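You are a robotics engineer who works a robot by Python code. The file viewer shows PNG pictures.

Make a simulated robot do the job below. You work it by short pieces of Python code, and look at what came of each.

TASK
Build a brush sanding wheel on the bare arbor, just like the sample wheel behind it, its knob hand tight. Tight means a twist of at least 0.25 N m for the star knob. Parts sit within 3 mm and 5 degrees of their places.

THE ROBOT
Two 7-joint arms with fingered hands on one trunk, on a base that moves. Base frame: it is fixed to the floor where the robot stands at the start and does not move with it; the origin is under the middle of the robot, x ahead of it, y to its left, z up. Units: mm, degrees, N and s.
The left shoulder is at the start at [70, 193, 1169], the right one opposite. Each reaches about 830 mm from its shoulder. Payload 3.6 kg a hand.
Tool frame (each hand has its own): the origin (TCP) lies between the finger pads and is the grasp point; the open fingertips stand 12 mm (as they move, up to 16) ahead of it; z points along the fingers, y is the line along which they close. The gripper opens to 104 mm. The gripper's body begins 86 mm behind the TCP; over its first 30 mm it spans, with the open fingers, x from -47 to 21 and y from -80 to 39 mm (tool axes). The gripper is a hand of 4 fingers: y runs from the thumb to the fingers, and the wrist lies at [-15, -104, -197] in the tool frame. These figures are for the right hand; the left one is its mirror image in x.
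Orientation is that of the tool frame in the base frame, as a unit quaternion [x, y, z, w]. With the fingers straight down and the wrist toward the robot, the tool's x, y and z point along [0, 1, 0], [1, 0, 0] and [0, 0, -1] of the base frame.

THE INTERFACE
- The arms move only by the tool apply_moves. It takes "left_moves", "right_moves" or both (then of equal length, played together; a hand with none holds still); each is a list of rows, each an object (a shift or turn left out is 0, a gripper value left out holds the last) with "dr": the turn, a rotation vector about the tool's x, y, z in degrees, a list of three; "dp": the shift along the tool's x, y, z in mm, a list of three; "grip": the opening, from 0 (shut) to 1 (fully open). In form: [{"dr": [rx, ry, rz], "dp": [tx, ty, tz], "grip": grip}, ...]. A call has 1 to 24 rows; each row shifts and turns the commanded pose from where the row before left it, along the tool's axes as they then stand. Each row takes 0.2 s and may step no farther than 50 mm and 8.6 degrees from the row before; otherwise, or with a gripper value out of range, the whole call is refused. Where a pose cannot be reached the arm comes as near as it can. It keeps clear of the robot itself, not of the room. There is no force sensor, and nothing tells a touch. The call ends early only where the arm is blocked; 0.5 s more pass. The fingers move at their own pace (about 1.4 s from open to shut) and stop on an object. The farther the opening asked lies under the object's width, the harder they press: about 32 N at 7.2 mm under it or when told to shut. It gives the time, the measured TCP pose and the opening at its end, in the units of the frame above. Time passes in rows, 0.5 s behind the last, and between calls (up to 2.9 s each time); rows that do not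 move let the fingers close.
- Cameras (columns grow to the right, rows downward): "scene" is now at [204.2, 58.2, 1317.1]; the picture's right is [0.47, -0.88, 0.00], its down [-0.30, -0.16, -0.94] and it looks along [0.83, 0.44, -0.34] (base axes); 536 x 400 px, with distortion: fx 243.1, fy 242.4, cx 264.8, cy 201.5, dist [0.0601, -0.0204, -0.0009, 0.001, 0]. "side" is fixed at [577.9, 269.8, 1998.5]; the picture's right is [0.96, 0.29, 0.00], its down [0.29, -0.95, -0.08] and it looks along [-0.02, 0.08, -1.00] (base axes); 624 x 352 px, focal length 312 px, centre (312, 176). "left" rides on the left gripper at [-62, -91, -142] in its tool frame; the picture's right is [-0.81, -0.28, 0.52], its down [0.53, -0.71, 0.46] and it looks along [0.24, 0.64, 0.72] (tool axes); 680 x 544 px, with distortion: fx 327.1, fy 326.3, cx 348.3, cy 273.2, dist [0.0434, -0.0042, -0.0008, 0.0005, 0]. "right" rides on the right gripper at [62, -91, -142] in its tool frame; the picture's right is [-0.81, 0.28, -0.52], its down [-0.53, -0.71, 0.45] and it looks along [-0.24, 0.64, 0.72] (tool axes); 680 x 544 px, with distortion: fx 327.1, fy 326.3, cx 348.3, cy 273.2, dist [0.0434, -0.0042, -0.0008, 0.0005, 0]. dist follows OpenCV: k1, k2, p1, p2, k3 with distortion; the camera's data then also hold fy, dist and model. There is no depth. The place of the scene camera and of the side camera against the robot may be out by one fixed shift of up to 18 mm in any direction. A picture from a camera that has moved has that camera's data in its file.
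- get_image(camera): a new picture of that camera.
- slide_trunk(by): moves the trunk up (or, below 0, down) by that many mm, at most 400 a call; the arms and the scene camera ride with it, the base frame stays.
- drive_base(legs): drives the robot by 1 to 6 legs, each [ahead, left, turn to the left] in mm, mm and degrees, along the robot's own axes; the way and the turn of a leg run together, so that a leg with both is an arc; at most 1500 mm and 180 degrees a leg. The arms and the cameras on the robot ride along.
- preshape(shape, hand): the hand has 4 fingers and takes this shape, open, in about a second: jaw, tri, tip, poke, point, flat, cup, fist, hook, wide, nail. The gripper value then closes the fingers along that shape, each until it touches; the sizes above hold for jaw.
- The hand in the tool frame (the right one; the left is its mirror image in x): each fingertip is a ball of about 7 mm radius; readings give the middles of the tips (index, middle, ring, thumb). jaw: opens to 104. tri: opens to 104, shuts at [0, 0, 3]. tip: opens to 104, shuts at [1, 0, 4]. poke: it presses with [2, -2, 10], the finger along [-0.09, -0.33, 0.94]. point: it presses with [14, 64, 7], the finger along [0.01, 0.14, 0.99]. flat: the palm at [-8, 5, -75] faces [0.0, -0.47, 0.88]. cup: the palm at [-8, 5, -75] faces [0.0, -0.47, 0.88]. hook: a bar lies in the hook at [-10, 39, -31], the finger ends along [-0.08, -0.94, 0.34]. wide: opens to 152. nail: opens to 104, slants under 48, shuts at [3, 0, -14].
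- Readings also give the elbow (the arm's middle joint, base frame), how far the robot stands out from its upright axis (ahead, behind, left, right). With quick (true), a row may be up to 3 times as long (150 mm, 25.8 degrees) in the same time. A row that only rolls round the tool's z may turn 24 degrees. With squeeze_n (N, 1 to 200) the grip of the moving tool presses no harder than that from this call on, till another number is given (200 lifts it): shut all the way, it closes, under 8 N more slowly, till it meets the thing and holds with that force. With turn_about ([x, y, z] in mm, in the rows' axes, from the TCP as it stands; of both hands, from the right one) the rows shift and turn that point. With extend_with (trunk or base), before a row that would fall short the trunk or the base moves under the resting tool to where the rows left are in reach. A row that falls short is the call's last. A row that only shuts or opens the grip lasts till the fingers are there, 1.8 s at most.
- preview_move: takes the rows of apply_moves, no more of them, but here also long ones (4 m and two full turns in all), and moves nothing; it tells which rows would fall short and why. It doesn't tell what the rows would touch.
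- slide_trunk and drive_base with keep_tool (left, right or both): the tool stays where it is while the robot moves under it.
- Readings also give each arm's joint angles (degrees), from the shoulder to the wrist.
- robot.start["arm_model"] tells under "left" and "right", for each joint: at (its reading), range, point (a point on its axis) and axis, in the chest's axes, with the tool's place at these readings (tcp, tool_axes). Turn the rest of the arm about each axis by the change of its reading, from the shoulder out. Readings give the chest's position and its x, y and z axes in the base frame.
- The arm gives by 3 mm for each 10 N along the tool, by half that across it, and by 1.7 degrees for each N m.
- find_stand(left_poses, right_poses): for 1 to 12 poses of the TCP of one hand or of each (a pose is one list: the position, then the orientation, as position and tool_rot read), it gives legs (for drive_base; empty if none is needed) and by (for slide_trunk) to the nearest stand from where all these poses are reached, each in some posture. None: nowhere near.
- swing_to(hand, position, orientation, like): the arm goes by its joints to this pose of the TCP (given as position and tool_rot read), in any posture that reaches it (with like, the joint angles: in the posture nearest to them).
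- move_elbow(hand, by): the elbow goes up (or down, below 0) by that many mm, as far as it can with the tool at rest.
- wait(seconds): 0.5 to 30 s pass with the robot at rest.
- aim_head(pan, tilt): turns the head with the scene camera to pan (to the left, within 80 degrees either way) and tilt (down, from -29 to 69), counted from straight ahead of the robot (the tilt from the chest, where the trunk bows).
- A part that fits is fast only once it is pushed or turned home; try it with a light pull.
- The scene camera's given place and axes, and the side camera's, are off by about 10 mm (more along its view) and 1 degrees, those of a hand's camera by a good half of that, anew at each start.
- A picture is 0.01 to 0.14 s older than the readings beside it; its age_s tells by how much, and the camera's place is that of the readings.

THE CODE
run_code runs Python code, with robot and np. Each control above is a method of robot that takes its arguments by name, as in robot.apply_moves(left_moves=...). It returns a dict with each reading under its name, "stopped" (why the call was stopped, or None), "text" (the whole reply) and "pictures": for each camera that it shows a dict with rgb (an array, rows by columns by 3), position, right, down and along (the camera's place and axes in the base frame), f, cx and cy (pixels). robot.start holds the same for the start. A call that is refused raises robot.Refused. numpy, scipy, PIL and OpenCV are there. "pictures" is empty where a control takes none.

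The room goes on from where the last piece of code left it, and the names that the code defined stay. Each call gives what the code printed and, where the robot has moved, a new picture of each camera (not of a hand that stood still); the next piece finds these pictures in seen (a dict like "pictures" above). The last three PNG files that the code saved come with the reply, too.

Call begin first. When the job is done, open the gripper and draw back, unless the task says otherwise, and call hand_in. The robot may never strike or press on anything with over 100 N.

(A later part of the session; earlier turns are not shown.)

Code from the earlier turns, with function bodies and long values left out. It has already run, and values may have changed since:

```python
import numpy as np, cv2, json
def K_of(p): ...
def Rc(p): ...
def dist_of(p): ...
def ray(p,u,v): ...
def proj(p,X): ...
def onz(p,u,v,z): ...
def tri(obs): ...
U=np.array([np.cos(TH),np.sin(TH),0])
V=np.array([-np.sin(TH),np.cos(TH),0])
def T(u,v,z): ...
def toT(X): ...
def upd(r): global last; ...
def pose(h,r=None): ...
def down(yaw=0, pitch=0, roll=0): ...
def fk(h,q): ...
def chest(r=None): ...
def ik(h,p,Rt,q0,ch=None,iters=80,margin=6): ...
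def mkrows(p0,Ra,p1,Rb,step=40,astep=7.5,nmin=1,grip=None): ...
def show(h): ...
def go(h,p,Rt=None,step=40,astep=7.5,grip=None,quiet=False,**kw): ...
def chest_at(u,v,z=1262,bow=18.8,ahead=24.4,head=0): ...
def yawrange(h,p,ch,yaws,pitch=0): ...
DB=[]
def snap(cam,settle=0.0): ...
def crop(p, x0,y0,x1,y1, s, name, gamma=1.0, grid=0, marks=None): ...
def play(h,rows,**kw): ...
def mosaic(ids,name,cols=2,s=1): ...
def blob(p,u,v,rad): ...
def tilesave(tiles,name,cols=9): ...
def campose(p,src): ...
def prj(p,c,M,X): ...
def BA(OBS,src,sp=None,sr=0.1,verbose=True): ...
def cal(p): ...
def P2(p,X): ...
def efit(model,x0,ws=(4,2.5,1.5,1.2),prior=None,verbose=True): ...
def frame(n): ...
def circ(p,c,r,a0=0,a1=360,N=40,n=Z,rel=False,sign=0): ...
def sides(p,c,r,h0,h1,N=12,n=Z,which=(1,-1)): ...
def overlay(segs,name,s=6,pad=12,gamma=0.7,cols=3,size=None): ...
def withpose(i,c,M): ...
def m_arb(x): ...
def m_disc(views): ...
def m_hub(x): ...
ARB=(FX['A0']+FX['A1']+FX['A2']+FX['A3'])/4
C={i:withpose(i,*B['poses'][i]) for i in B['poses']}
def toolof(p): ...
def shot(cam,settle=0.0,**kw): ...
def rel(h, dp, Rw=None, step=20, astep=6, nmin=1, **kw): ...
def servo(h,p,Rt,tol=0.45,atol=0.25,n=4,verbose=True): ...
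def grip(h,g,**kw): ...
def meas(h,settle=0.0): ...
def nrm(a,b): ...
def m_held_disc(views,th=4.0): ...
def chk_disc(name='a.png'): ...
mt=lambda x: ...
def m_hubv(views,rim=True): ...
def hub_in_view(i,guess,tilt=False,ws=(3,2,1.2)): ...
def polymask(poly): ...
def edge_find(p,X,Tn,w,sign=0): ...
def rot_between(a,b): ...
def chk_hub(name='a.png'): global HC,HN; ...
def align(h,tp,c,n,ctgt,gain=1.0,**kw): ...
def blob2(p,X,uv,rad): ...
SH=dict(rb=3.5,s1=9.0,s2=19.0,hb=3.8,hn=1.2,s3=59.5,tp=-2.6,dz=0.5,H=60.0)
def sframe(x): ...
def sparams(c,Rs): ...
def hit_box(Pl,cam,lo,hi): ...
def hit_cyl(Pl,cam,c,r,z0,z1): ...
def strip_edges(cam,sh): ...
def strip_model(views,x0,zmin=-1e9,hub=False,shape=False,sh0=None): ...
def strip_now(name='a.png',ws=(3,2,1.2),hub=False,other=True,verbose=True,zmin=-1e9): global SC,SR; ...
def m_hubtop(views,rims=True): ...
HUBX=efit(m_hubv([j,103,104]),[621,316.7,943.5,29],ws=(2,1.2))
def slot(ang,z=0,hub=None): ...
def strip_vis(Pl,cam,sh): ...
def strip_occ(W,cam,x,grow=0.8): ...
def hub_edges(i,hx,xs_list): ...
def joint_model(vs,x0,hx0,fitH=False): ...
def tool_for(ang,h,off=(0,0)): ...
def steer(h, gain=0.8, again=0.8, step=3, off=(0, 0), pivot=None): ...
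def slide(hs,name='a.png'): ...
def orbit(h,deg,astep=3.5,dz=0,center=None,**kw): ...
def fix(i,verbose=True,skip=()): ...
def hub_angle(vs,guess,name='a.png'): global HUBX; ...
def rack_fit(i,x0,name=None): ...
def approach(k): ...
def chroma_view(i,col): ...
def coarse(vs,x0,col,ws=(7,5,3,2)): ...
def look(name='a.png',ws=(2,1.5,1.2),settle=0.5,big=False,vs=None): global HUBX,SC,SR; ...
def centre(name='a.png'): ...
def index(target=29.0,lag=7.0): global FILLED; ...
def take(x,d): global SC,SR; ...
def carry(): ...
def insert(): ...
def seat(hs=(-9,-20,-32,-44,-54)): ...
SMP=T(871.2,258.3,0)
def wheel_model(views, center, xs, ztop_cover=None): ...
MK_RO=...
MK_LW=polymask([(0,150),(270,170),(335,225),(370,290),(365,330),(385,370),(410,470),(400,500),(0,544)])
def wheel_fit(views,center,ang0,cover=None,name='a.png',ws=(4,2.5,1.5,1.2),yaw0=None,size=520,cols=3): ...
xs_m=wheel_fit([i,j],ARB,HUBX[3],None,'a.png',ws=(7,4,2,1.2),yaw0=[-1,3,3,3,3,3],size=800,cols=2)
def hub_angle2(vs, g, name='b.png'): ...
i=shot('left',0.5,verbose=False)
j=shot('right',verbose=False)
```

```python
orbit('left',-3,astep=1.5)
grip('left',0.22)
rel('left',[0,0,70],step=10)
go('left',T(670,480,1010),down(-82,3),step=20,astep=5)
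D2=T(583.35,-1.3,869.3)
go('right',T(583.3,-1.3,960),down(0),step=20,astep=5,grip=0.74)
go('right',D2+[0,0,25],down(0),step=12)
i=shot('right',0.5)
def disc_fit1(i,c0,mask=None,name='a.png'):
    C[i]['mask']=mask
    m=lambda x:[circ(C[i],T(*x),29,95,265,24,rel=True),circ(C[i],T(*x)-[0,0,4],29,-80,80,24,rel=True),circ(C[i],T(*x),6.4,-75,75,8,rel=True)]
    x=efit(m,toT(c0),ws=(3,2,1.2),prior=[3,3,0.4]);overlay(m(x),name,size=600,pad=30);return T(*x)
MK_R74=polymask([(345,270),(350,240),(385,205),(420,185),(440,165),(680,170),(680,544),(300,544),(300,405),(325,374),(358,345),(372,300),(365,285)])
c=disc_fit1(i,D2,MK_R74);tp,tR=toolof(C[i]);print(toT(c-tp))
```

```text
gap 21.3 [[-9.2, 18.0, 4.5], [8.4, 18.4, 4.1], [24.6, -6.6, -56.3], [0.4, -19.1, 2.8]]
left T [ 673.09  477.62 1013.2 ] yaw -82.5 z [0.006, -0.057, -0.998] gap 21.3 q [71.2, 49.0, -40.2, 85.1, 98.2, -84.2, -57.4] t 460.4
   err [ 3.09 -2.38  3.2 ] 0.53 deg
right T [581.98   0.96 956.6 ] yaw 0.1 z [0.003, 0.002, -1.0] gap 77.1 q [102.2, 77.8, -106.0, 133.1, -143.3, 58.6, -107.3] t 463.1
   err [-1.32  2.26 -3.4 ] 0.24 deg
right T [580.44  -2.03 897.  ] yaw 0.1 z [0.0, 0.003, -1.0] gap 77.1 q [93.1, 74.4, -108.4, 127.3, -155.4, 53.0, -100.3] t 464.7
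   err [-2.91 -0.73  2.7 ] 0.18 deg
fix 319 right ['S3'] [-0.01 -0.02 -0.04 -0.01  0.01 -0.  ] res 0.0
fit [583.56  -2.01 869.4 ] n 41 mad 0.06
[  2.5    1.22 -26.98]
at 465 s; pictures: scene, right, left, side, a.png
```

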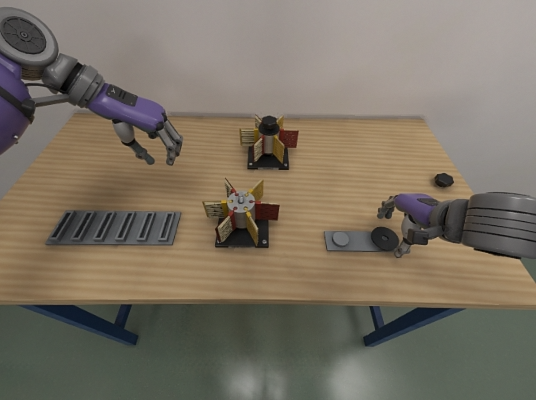

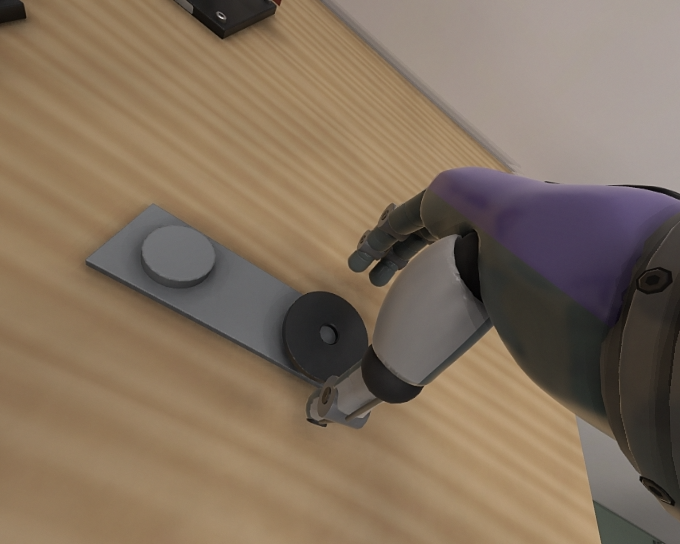

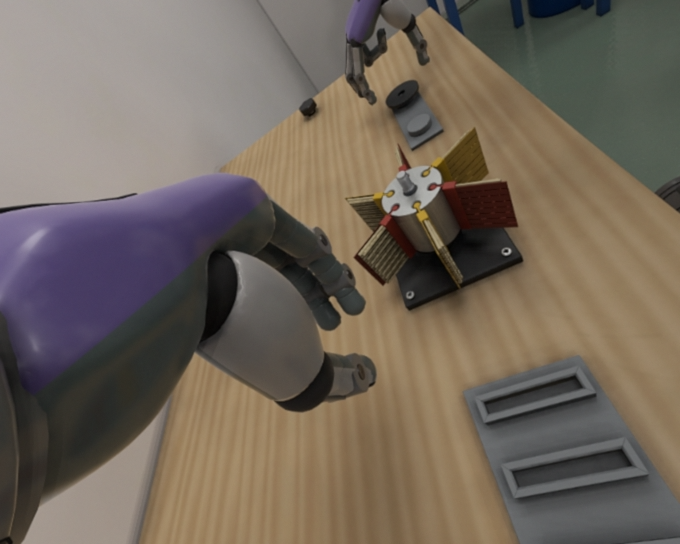

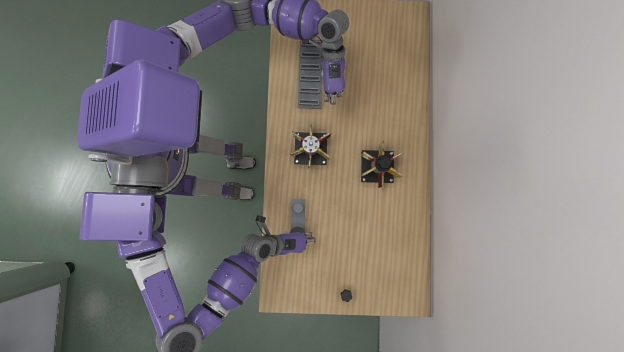

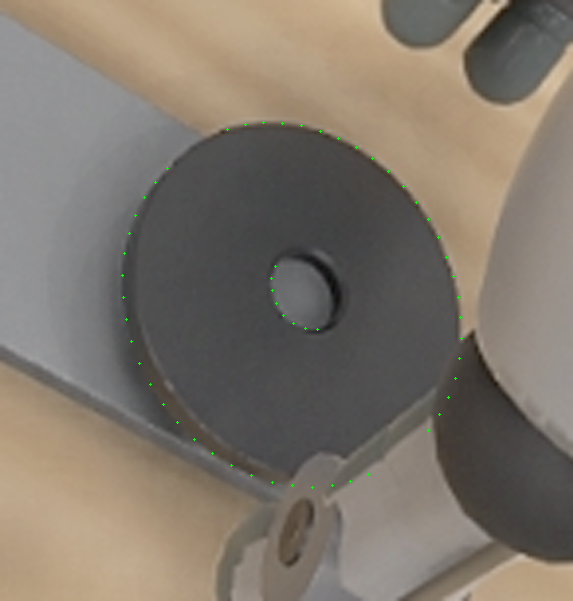

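```python
rel('right',c+[0,0,2.0]-tp,down(0)*tR.inv(),step=6)
for k in range(3):
    i=shot('right',0.5,verbose=False);c=disc_fit1(i,D2,MK_R74);tp,tR=toolof(C[i]);d=c+[0,0,1.9]-tp;print(toT(d))
    if np.abs(toT(d)[:2]).max()<1.3 and abs(d[2])<0.7: break
    rel('right',d*0.75)
grip('right',0.62)
grip('right',0.0,squeeze_n=14)
upd(robot.wait(seconds=0.6))
rel('right',[0,0,15],step=4);rel('right',[0,0,45],step=12)
i=shot('right',0.5);tp,tR=toolof(C[i])
x=efit(m_held_disc([i]),np.r_[toT(tp)+[0,0.5,-2.0],0,0],ws=(3,1.5,1.2),prior=[3,3,0.5,1,1])
overlay(m_held_disc([i])(x),'a.png',size=600,pad=30)
HELD=tR.inv().apply(T(*x[:3])-tp);print(HELD)
```

```text
fit [583.64  -2.51 869.19] n 35 mad 0.10
[-1.85  0.71 -1.09]
fit [583.33  -1.83 870.57] n 33 mad 0.14
[ 0.27  0.75 -0.24]
  gap 61.9 [[8.6, 37.8, 5.1], [-8.5, 38.4, 4.2], [-25.1, -6.9, -56.3], [-0.6, -37.7, 2.7]]
  gap 50.9 [[9.5, 32.3, 3.9], [-9.4, 32.7, 4.2], [-25.3, -7.3, -57.1], [-0.3, -34.9, 3.5]]
fix 322 right ['S3'] [-0.03 -0.11 -0.17 -0.03  0.03 -0.01] res 0.01
fit [582.69  -0.1  927.06  -0.6    0.99] n 49 mad 0.13
[ 0.75 -0.51  1.99]
at 474 s; pictures: scene, right, side, a.png
```

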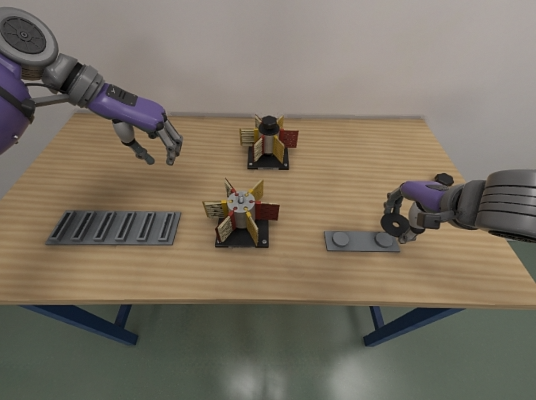

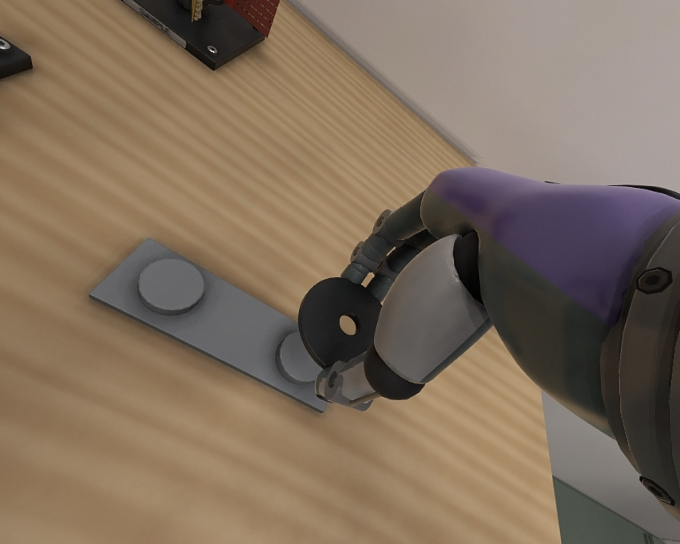

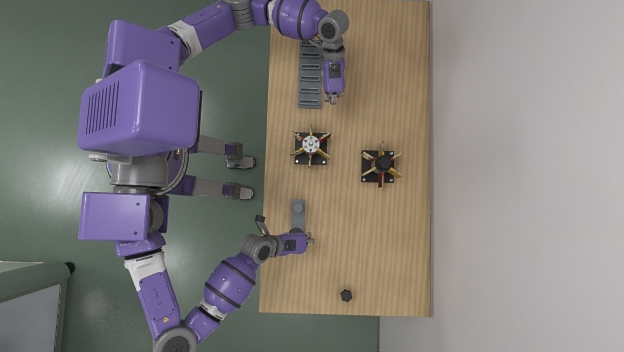

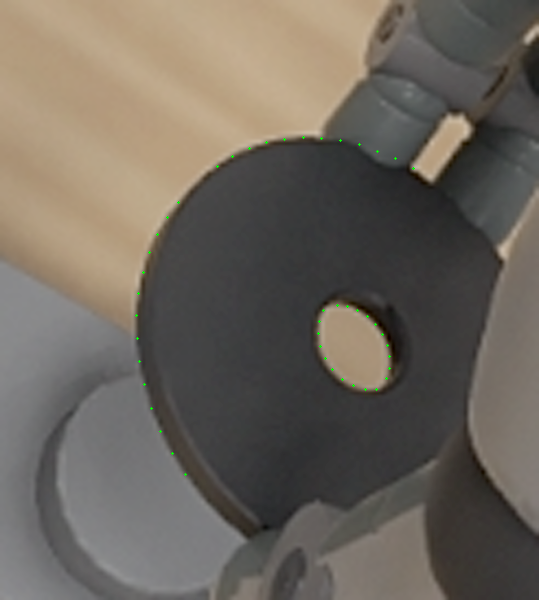

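```python
go('right',T(590,60,1000),down(0),step=18)
go('right',ARB+[0,0,988]-down(0).apply(HELD)*[1,1,0],down(0),step=20)
i=shot('right',0.5);tp,tR=toolof(C[i]);e=tp+tR.apply(HELD)-ARB;print('disc',toT(e))
rel('right',[-e[0],-e[1],971.5-e[2]],down(0)*tR.inv(),step=5)
e=chk_disc()
```

```text
right T [ 592.98   59.75 1000.1 ] yaw 0.2 z [-0.003, 0.0, -1.0] gap 49.0 q [109.0, 67.2, -103.2, 135.7, -135.8, 70.3, -101.5] t 475.5
   err [ 2.98 -0.25  0.1 ] 0.28 deg
right T [622.31 314.74 989.9 ] yaw 0.1 z [0.002, -0.003, -1.0] gap 48.8 q [104.4, 15.0, -98.5, 111.1, -134.4, 88.3, -80.1] t 478.7
   err [ 0.78 -1.13  1.9 ] 0.27 deg
fix 323 right ['A0', 'A1', 'S0'] [ 0.42 -0.52 -0.7  -0.07  0.03  0.07] res 0.13
disc [  0.58  -1.89 987.13]
by tool [  0.2    1.79 971.02] stereo [ -0.51   3.07 972.03] [0.13 0.45]
at 481 s; pictures: scene, right, side, a.png
```

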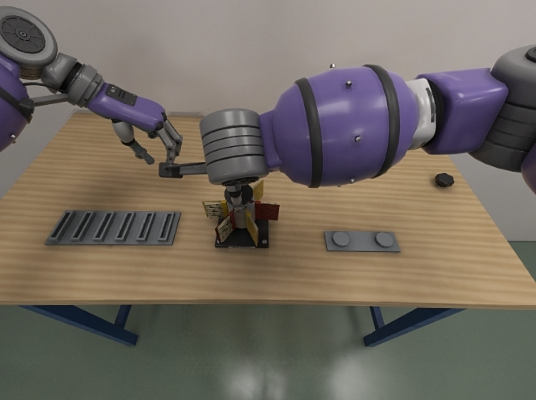

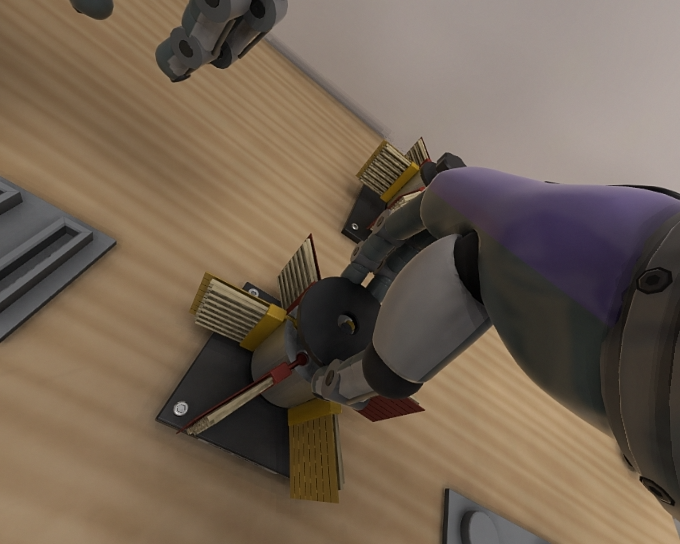

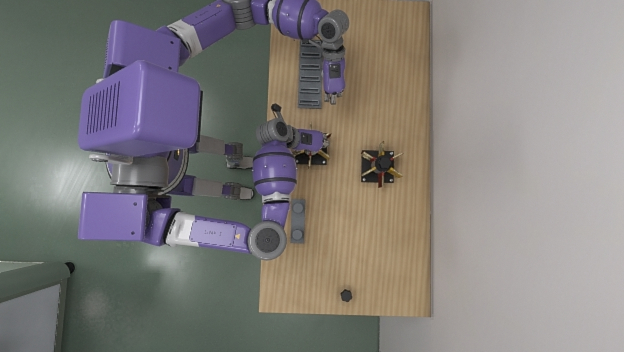

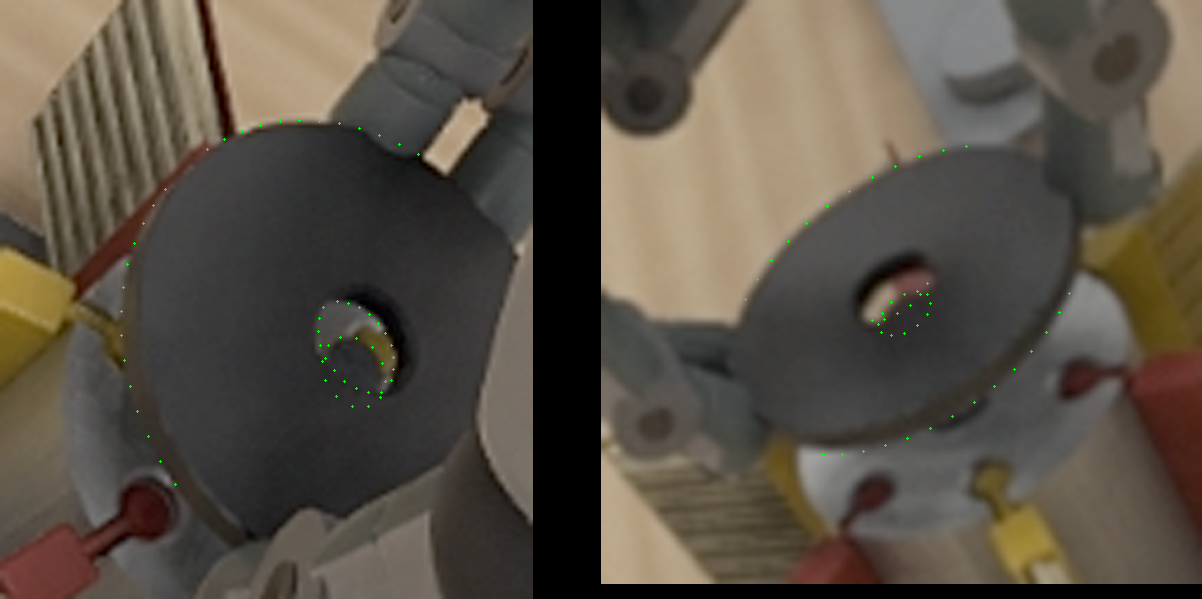

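```python
for k in range(4):
    rel('right',[-e[0]*.7,-e[1]*.7,970.5-e[2]])
    e=chk_disc()
    if np.hypot(e[0],e[1])<1.0: break
if np.hypot(e[0],e[1])<1.2:
    rel('right',[-e[0]*.5,-e[1]*.5,958-e[2]],step=2.5)
    e=chk_disc('b.png')
```

```text
by tool [ -0.55   0.29 971.16] stereo [ -1.22   1.13 971.85] [-0.09  0.21]
by tool [ -0.67  -0.81 969.04] stereo [ -1.13  -0.45 969.63] [-0.44 -0.05]
by tool [  0.31   0.27 970.59] stereo [ -0.4    0.79 971.78] [0.21 0.03]
by tool [  1.45  -0.79 956.82] stereo [  0.67  -0.03 957.69] [ 0.3  -0.23]
at 486 s; pictures: scene, right, side, a.png, b.png
```

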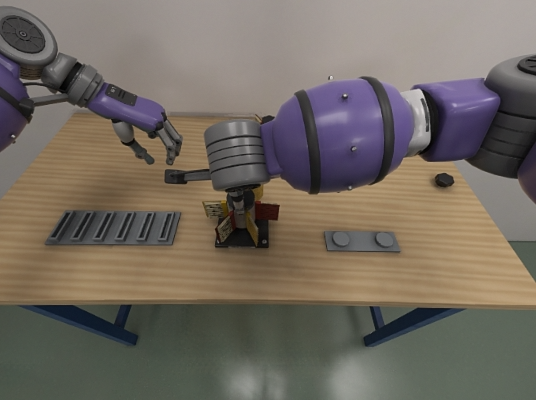

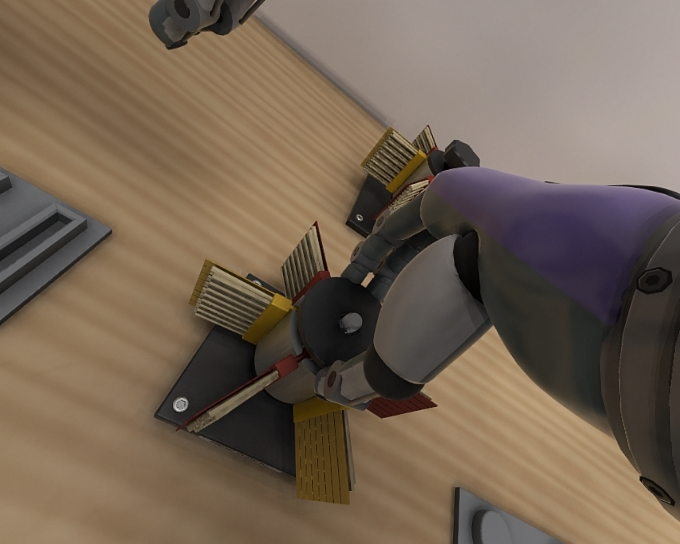

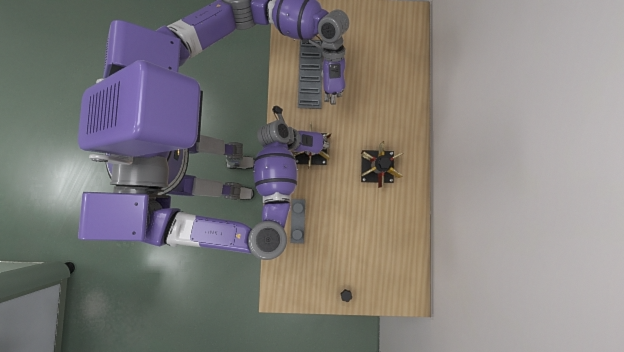

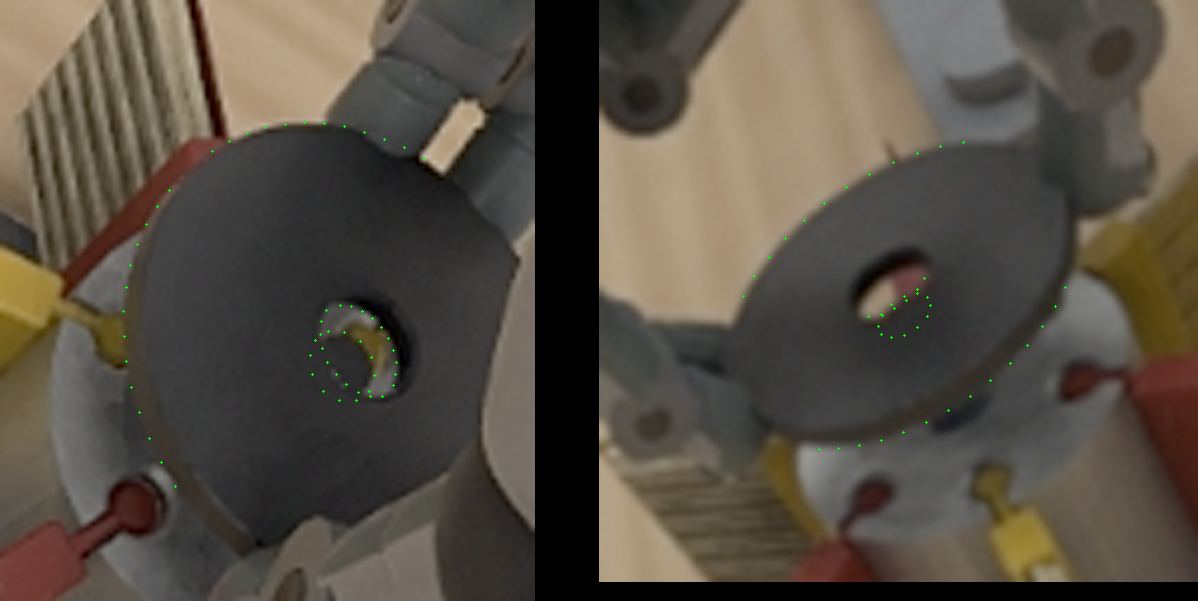

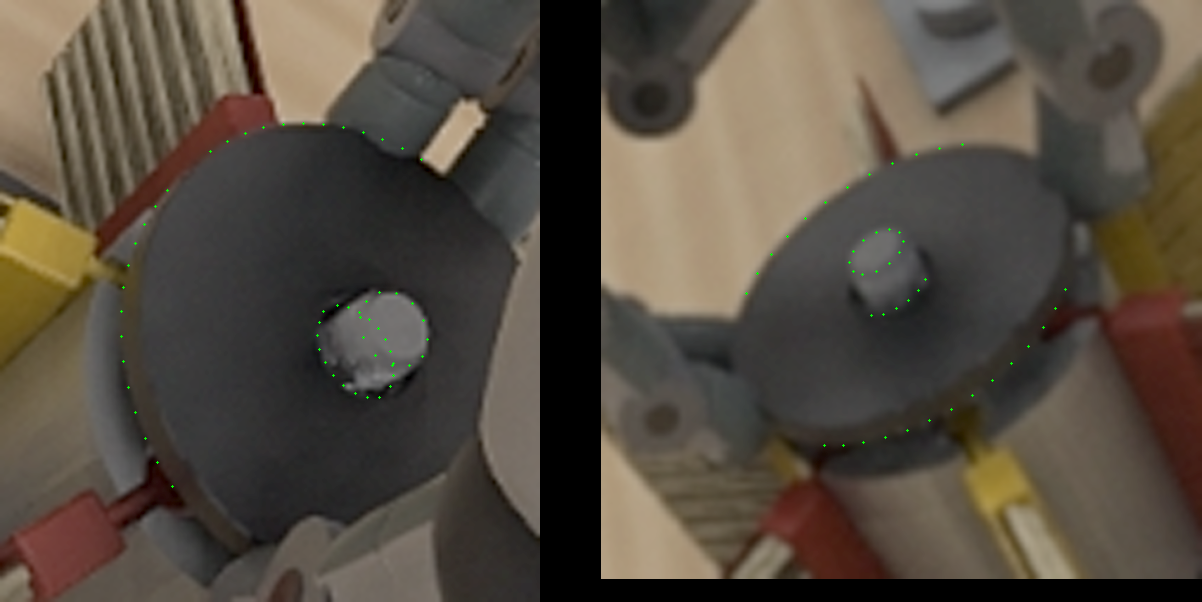

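```python
rel('right',[-e[0]*.8,-e[1]*.8,951.0-e[2]],step=1.5)
e=chk_disc('a.png')
if e[2]<952.6:
    grip('right',0.66)
    rel('right',[0,0,60],step=10)
    i=shot('right',0.5);j=shot('left')
    mt=lambda x:[circ(C[k],T(*x[:3]),29,95,265,30,rel=True,n=nrm(*x[3:])) for k in (i,j)]+[circ(C[k],T(*x[:3])-[0,0,4],29,-85,85,30,rel=True,n=nrm(*x[3:])) for k in (i,j)]
    x=efit(mt,[621,316.6,947.8,0,0],ws=(2,1.2,1.0));overlay(mt(x),'b.png',size=600,pad=30)
```

```text
by tool [  0.66   0.65 952.38] stereo [  0.76   1.59 952.67] [-0.07  5.07]
  gap 70.0 [[9.2, 40.9, 4.3], [-8.8, 41.9, 4.2], [-25.4, -7.7, -56.2], [-0.5, -43.0, 2.7]]
fix 336 right ['A0', 'A1', 'S0'] [ 0.02 -0.39  0.23 -0.05 -0.02 -0.07] res 0.15
fix 337 left ['A0', 'A1'] [-0.02 -0.36 -0.18 -0.04  0.04  0.03] res 0.13
fit [621.28 316.68 948.79   0.42  -0.51] n 109 mad 0.17
at 491 s; pictures: scene, right, side, a.png, b.png
```

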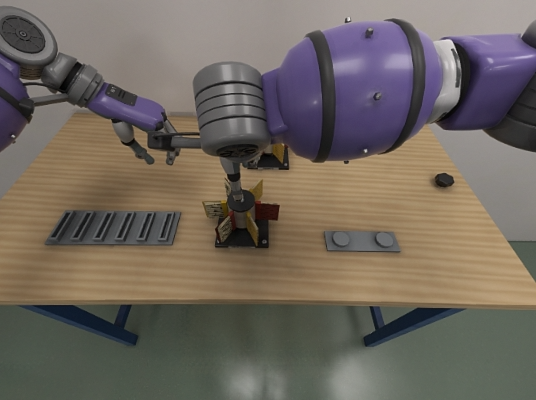

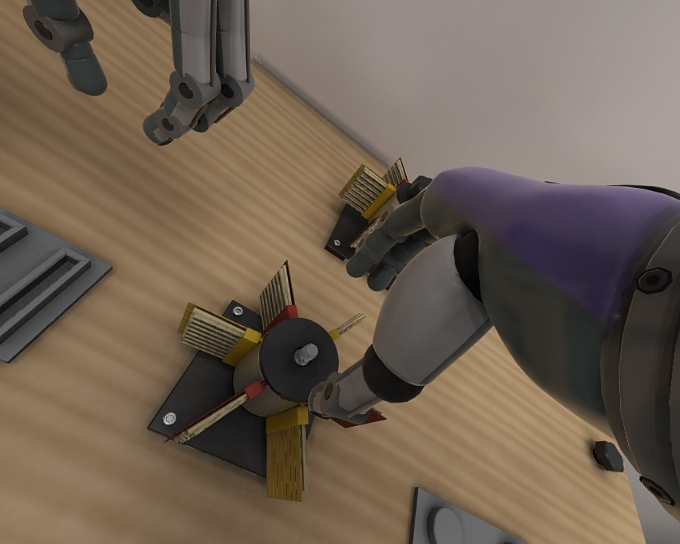

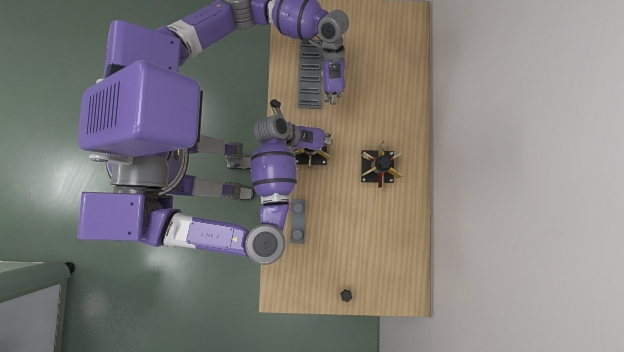

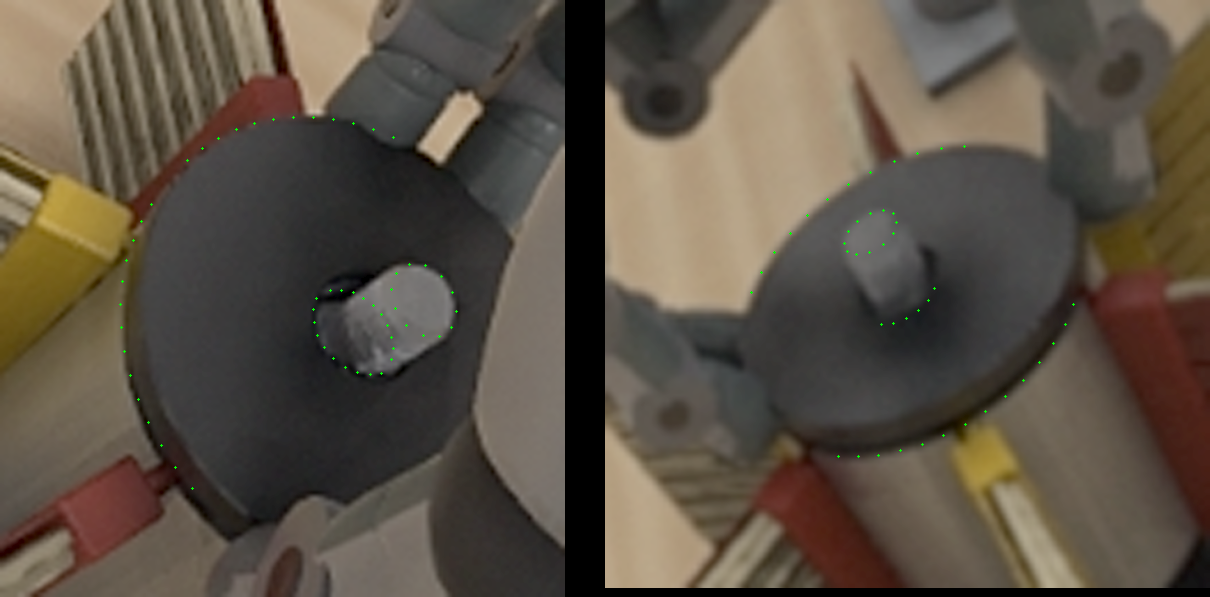

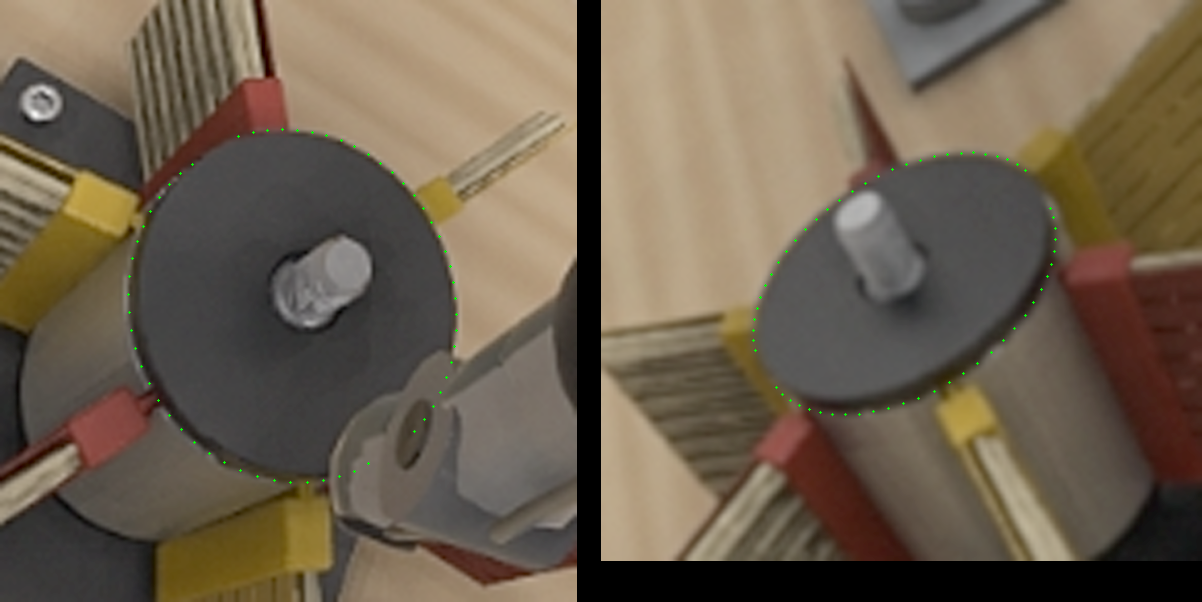

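```python
mt2=lambda x:sum([[circ(C[k],T(*x[:3]),29,60,110,8,rel=True),circ(C[k],T(*x[:3]),29,-110,-60,8,rel=True),circ(C[k],T(*x[:3])-[0,0,4],29,-70,70,20,rel=True)] for k in (4,6,11,12,24,141)],[])
x=efit(mt2,[871.2,258.3,948],ws=(2,1.2,1.0))
go('right',T(600,200,1010),down(25),step=20)
j=shot('right',0.5)
mt=lambda x:[circ(C[k],T(*x[:3]),29,95,265,30,rel=True,n=nrm(*x[3:])) for k in (336,337,j)]+[circ(C[k],T(*x[:3])-[0,0,4],29,-85,85,30,rel=True,n=nrm(*x[3:])) for k in (336,337,j)]
x=efit(mt,[621,316.6,947.8,0,0],ws=(2,1.2,1.0));crop(C[j],170,130,340,280,6,'a.png',0.7)
go('right',T(660,0,1010),down(-10),step=30)
go('right',T(735,-190,950),down(-35),step=25)
k1=shot('right',0.5)
go('right',T(760,-215,915),down(-30),step=15)
k2=shot('right',0.5)
```

```text
fit [871.55 258.4  948.31] n 199 mad 0.21
right T [ 598.14  197.98 1010.1 ] yaw 24.9 z [0.002, -0.001, -1.0] gap 70.0 q [108.9, 46.2, -100.0, 129.8, -131.1, 65.7, -111.0] t 492.9
   err [-1.86 -2.02  0.1 ] 0.15 deg
fix 338 right ['A3', 'S0'] [ 0.11  0.73 -0.49  0.03  0.1   0.06] res 0.11
fit [621.43 316.64 948.76   0.42  -0.18] n 170 mad 0.18
right T [ 659.06   -1.88 1006.5 ] yaw -10.0 z [-0.002, 0.006, -1.0] gap 70.0 q [107.5, 67.0, -99.2, 120.4, -131.0, 67.4, -106.2] t 495.2
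   err [-0.94 -1.88 -3.5 ] 0.36 deg
right T [ 734.81 -187.34  950.1 ] yaw -34.7 z [0.003, -0.008, -1.0] gap 70.0 q [103.1, 65.0, -101.4, 84.6, -128.0, 55.7, -108.8] t 497.4
   err [-0.19  2.66  0.1 ] 0.56 deg
fix 339 right [] [0. 0. 0. 0. 0. 0.] res None
right T [ 759.08 -213.05  916.7 ] yaw -30.1 z [-0.003, 0.003, -1.0] gap 70.0 q [98.9, 60.1, -101.5, 69.6, -120.7, 44.4, -121.4] t 499.0
   err [-0.92  1.95  1.7 ] 0.27 deg
fix 340 right [] [0. 0. 0. 0. 0. 0.] res None
at 499 s; pictures: scene, right, side, a.png
```

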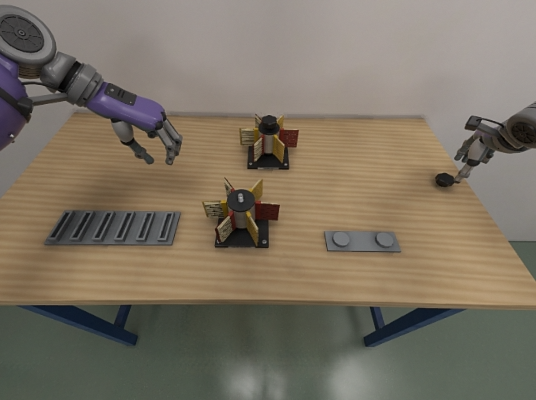

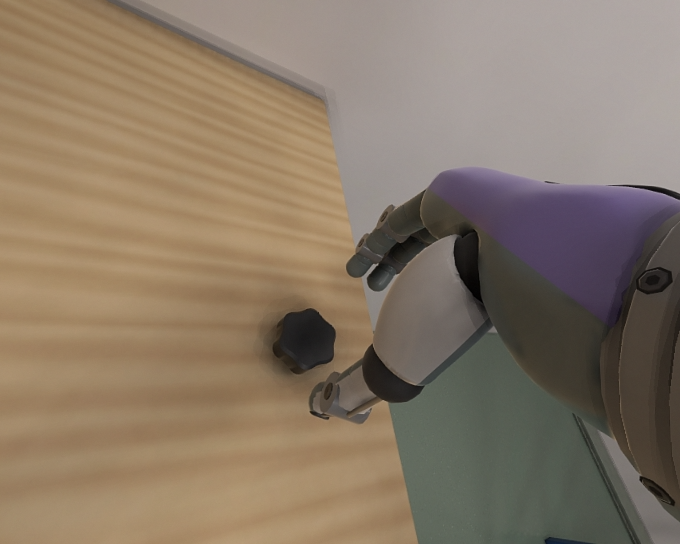

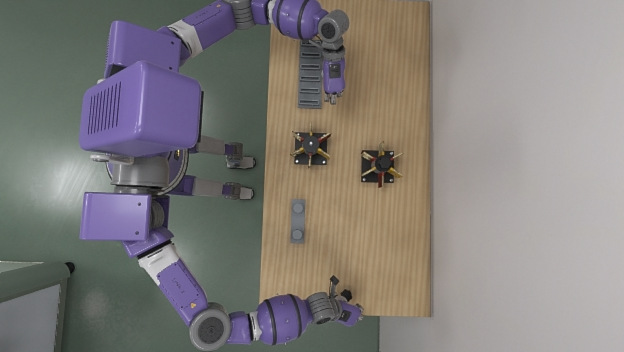

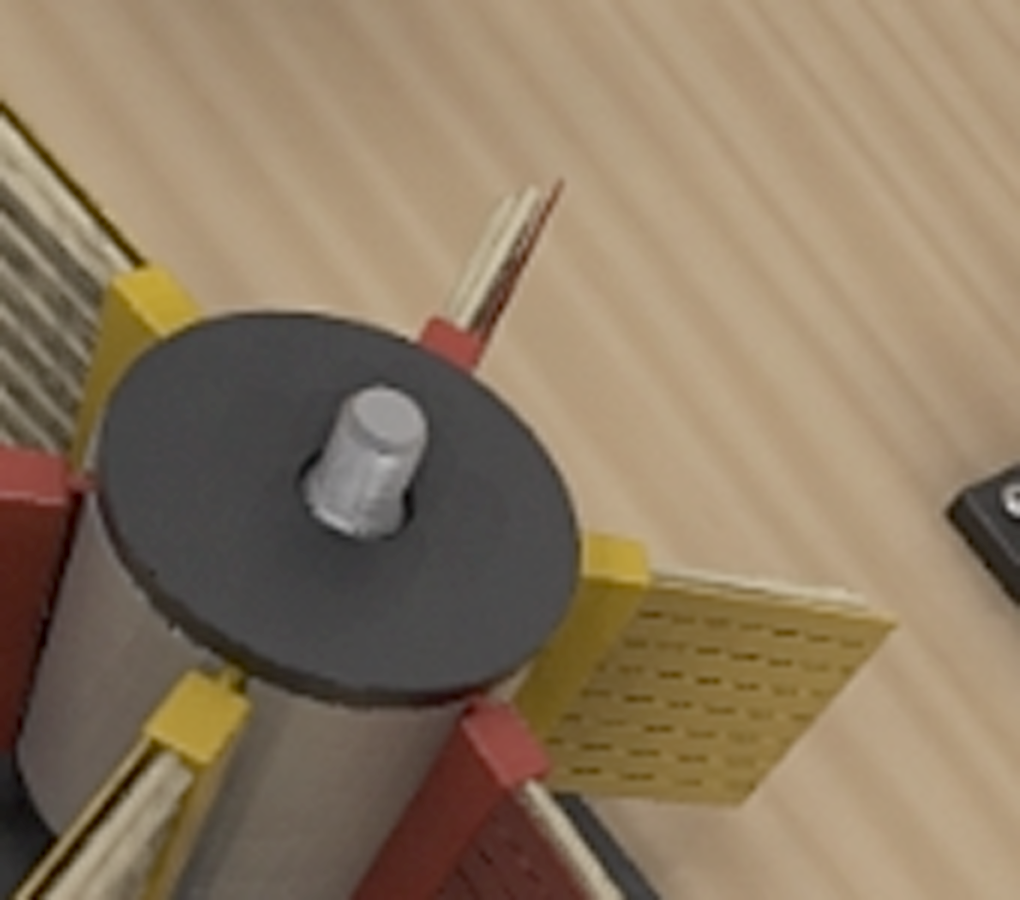

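```python
KN=dict(r0=18.5,a=1.6,h=13.0)
def knob_ring(x,kn,dz,N=96,shr=0):
    n=nrm(*x[4:6]);a,b,n=frame(n);t=np.linspace(0,2*np.pi,N,endpoint=False);th=t+np.radians(x[3])
    r=kn['r0']-shr+kn['a']*np.cos(6*t);dr=-6*kn['a']*np.sin(6*t)
    er=np.cos(th)[:,None]*a+np.sin(th)[:,None]*b;et=-np.sin(th)[:,None]*a+np.cos(th)[:,None]*b
    Tn=dr[:,None]*er+r[:,None]*et
    return T(*x[:3])+dz*n+r[:,None]*er,Tn/np.linalg.norm(Tn,axis=1)[:,None]
def knob_pts(x,kn):
    a,ta=knob_ring(x,kn,-0.5,shr=0.3);b,tb=knob_ring(x,kn,-kn['h']+0.5,shr=0.3);n=nrm(*x[4:6])
    mids=[knob_ring(x,kn,-kn['h']*f)[0] for f in(0.3,0.5,0.7)]
    return np.vstack([a,b]+mids),np.vstack([ta,tb]+[np.tile(n,(len(a),1))]*3)
def knob_model(views,x0,shape=False,kn0=None,extra=None):
    kn0=kn0 or KN;keep={}
    for i in views:
        W,Tn=knob_pts(x0,kn0);uv=P2(C[i],W);N=96;lo=uv.min(0)-3;s=10;q=((uv-lo)*s).round().astype(np.int32)
        im=np.zeros((q[:,1].max()+40,q[:,0].max()+40),np.uint8);cv2.fillPoly(im,[q[:N]],1);cv2.fillPoly(im,[q[N:2*N]],1)
        for k in range(N): cv2.fillConvexPoly(im,cv2.convexHull(np.array([q[k],q[(k+1)%N],q[N+(k+1)%N],q[N+k]])),1)
        dt=cv2.distanceTransform(im,cv2.DIST_L2,5);v=dt[q[:,1],q[:,0]]<2.5
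        mk=C[i].get('mask')
        if mk is not None: v&=mk[np.clip(uv[:,1].astype(int),0,543),np.clip(uv[:,0].astype(int),0,679)]==0
        if extra: v&=extra(i,W)
        keep[i]=v
    def m(x):
        kn=dict(kn0)
        if shape: kn.update(r0=x[6],a=x[7],h=x[8])
        W,Tn=knob_pts(x,kn);return [(C[i],W[keep[i]],Tn[keep[i]]) for i in views if keep[i].sum()>1]
    return m
def kscore(m,x):
    sc=[]
    for s in m(x):
        e,n,ok=edge_find(s[0],s[1],s[2],1.5);sc.append((ok&(np.abs(((P2(s[0],s[1])-e)*n).sum(1))<0.6)).mean())
    return float(np.mean(sc))
best=None
for ph in (0,15,30,45):
    x=np.array([766,-208,871.5,ph,0,0,18.5,1.6,13])
    for w in ((4,3),(2,1.2),(1.2,)):
        m=knob_model([k1,k2,18,19],x,True,dict(r0=x[6],a=x[7],h=x[8]));x=efit(m,x,ws=w,prior=[5,5,2,20,.01,.01,2,.5,2],verbose=False)
    sc=kscore(m,x);print(ph,x,sc)
    if x[7]>0 and (best is None or sc>best[0]): best=(sc,x,m)
overlay(best[2](best[1]),'a.png',size=500,cols=2,gamma=0.55)
```

```text
0 [ 767.34 -210.02  870.69  -15.37   -0.     -0.     20.17    1.26   13.38] 0.4732399423429349
15 [ 767.34 -210.02  870.7    14.6    -0.     -0.     20.18   -1.26   13.33] 0.4743809911617224
30 [ 767.28 -210.    870.95   44.73   -0.     -0.     20.11    1.28   15.99] 0.4676930947405085
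45 [ 767.35 -210.02  870.68   44.63   -0.     -0.     20.18    1.27   13.38] 0.4733711539157789
at 499 s; pictures: a.png
```

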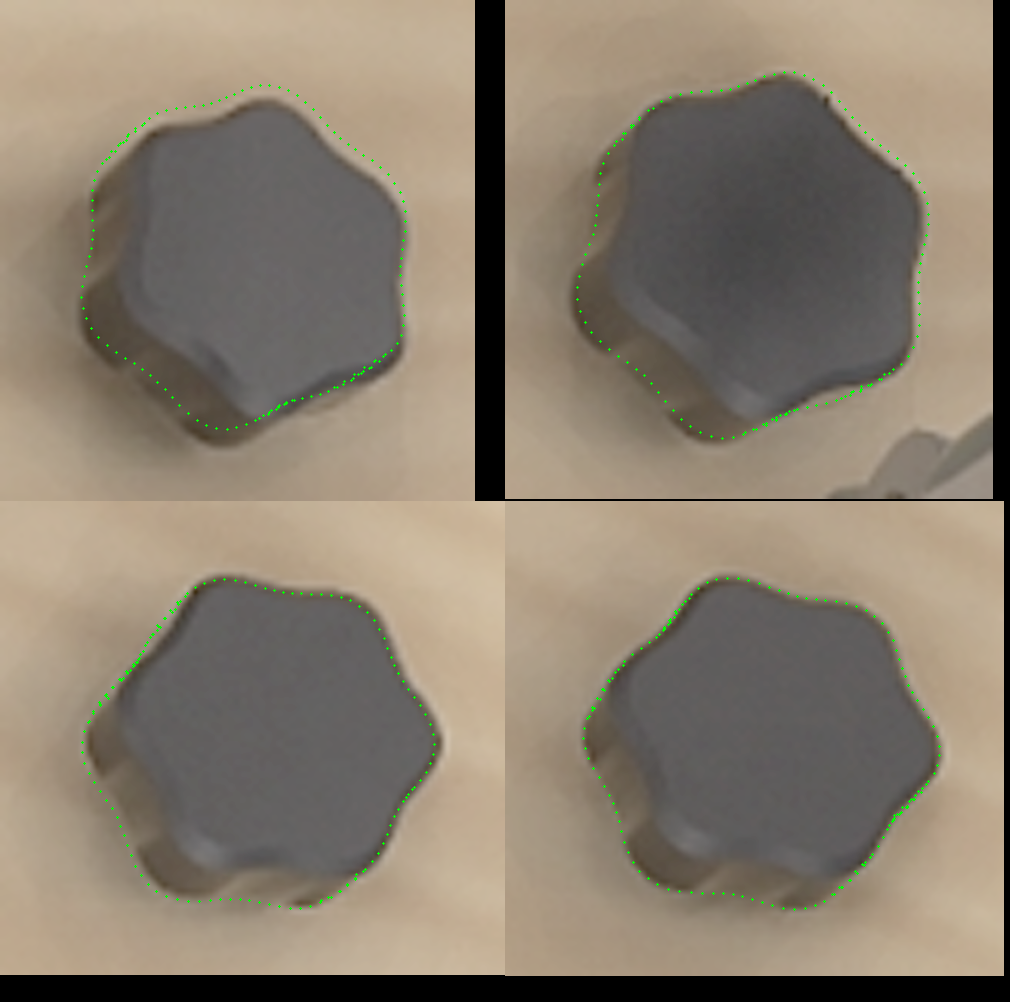

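```python
KN.update(r0=20.15,a=1.27,h=13.4)
best=None
for ph in (0,15,30,45):
    x=np.array([871.4,258.4,970,ph,0,0,20.15,1.27,13.4])
    for w in ((4,3),(2,1.2),(1.2,)):
        m=knob_model([4,6,11,12,24,141],x,True,dict(r0=x[6],a=x[7],h=x[8]));x=efit(m,x,ws=w,prior=[1,1,5,20,.01,.01,1,.2,2],verbose=False)
    sc=kscore(m,x);print(ph,x,sc)
    if x[7]>0 and (best is None or sc>best[0]): best=(sc,x,m)
overlay(best[2](best[1])+[circ(C[6],T(871.4,258.4,948.3),11,-90,90,12,rel=True)],'a.png',size=450,cols=3,gamma=0.55)
```

```text
0 [871.02 258.38 972.69   0.05  -0.01   0.    19.7    1.27  15.17] 0.7113309626619252
15 [871.1  258.38 972.45  -0.57  -0.02   0.    20.01   1.03  14.57] 0.7065104275310546
30 [871.11 258.36 972.36  29.44  -0.02  -0.    20.13  -0.91  14.32] 0.70593657850185
45 [870.97 258.32 972.36  58.41  -0.02   0.01  20.24   0.77  14.14] 0.7036535643863999
at 499 s; pictures: a.png
```

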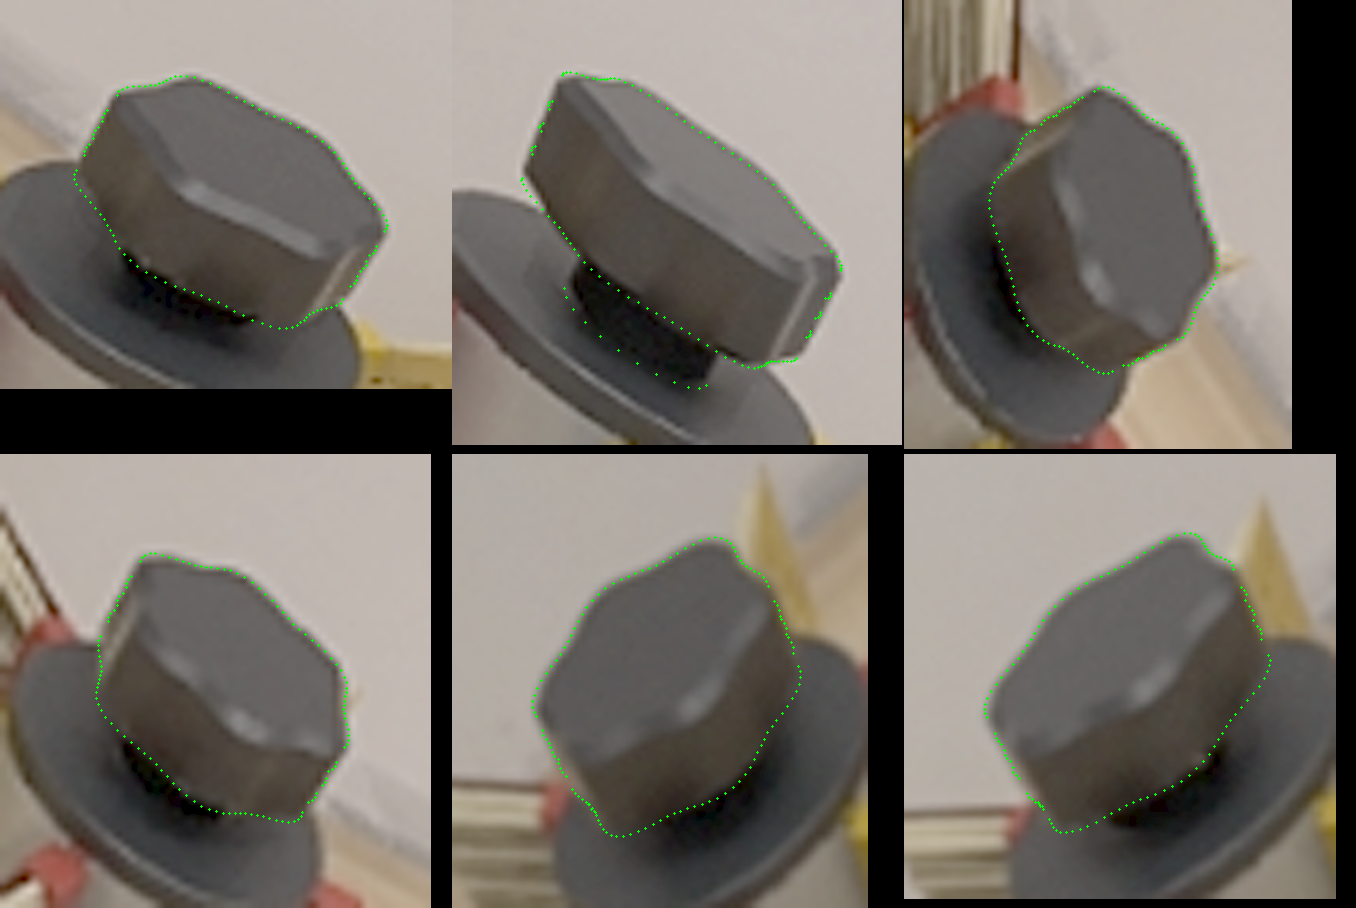

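```python
KN.update(r0=19.9,a=1.27,h=14.5)
ch=chest()
for h,q0,ys in [('right',[104,15,-98,111,-134,88,-80],[0,20,40,60,75]),('right',[104,15,-98,111,-134,88,-80],[0,-20,-40,-60,-80,-100]),('left',[80,45,-67,100,75,-60,-10],[-60,-30,0,20,40,60]),('left',[80,45,-67,100,75,-60,-10],[-60,-90,-120,-140,-160,-180])]:
    q=q0
    for y in ys:
        q,e,mg,el=ik(h,ARB+[0,0,975],down(y),q,ch);print(h,y,q.round(0),'err %.1f margin %.0f'%(e,mg),toT(el).round(0))
```

```text
right 0 [ 114.   12. -111.  111. -129.   79.  -71.] err 0.0 margin 33 [ 527.   30. 1272.]
right 20 [ 108.   20. -105.  113. -135.   70.  -94.] err 0.0 margin 29 [ 519.  -14. 1243.]
right 40 [ 106.   25. -102.  112. -130.   56. -120.] err 0.0 margin 32 [ 509.  -42. 1231.]
right 60 [ 113.   26. -109.  107. -112.   38. -147.] err 0.0 margin 25 [ 509.  -46. 1262.]
right 75 [ 110.   26. -106.  101.  -92.   38. -171.] err 52.3 margin 1 [ 508.  -48. 1249.]
right 0 [ 114.   12. -111.  111. -129.   79.  -71.] err 0.0 margin 33 [ 527.   30. 1272.]
right -20 [ 118.    3. -114.  104. -119.   86.  -53.] err 0.0 margin 26 [ 527.   74. 1290.]
right -40 [ 119.   -3. -115.   96. -107.   92.  -40.] err 0.0 margin 20 [ 524.  110. 1295.]
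right -60 [ 118.   -8. -115.   85.  -96.   97.  -29.] err 0.0 margin 15 [ 519.  138. 1290.]
right -80 [ 116.  -12. -116.   73.  -86.  102.  -19.] err 0.0 margin 11 [ 515.  158. 1279.]
right -100 [ 113.  -15. -115.   61.  -78.  106.   -8.] err 0.0 margin 8 [ 511.  172. 1264.]
left -60 [ 79.  46. -68. 114.  69. -61.   3.] err 0.0 margin 30 [ 426.  657. 1143.]
left -30 [ 82.  45. -75. 123.  45. -70.  48.] err 0.0 margin 21 [ 434.  651. 1149.]
left 0 [ 94.  37. -90. 124.  38. -87.  88.] err 0.0 margin 20 [ 473.  618. 1186.]
left 20 [ 104.   29. -101.  121.   46.  -96.  114.] err 0.0 margin 19 [ 501.  579. 1224.]
left 40 [ 111.   21. -108.  114.   58. -100.  135.] err 0.0 margin 15 [ 518.  538. 1256.]
left 60 [ 116.   14. -112.  105.   73. -101.  151.] err 0.0 margin 14 [ 525.  501. 1278.]
left -60 [ 79.  46. -68. 114.  69. -61.   3.] err 0.0 margin 30 [ 426.  657. 1143.]
left -90 [ 81.  41. -66. 101.  92. -68. -39.] err 0.0 margin 43 [ 444.  636. 1144.]
left -120 [ 88.  33. -72.  86. 107. -82. -72.] err 0.0 margin 33 [ 477.  599. 1161.]
left -140 [ 93.  27. -80.  77. 113. -91. -92.] err 0.0 margin 24 [ 498.  568. 1181.]
left -160 [  99.   21.  -88.   69.  116.  -99. -110.] err 0.0 margin 16 [ 514.  535. 1200.]
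left -180 [ 103.   15.  -95.   65.  116. -105. -128.] err 0.0 margin 10 [ 523.  504. 1217.]
at 499 s; pictures: none, as the robot has not moved
```

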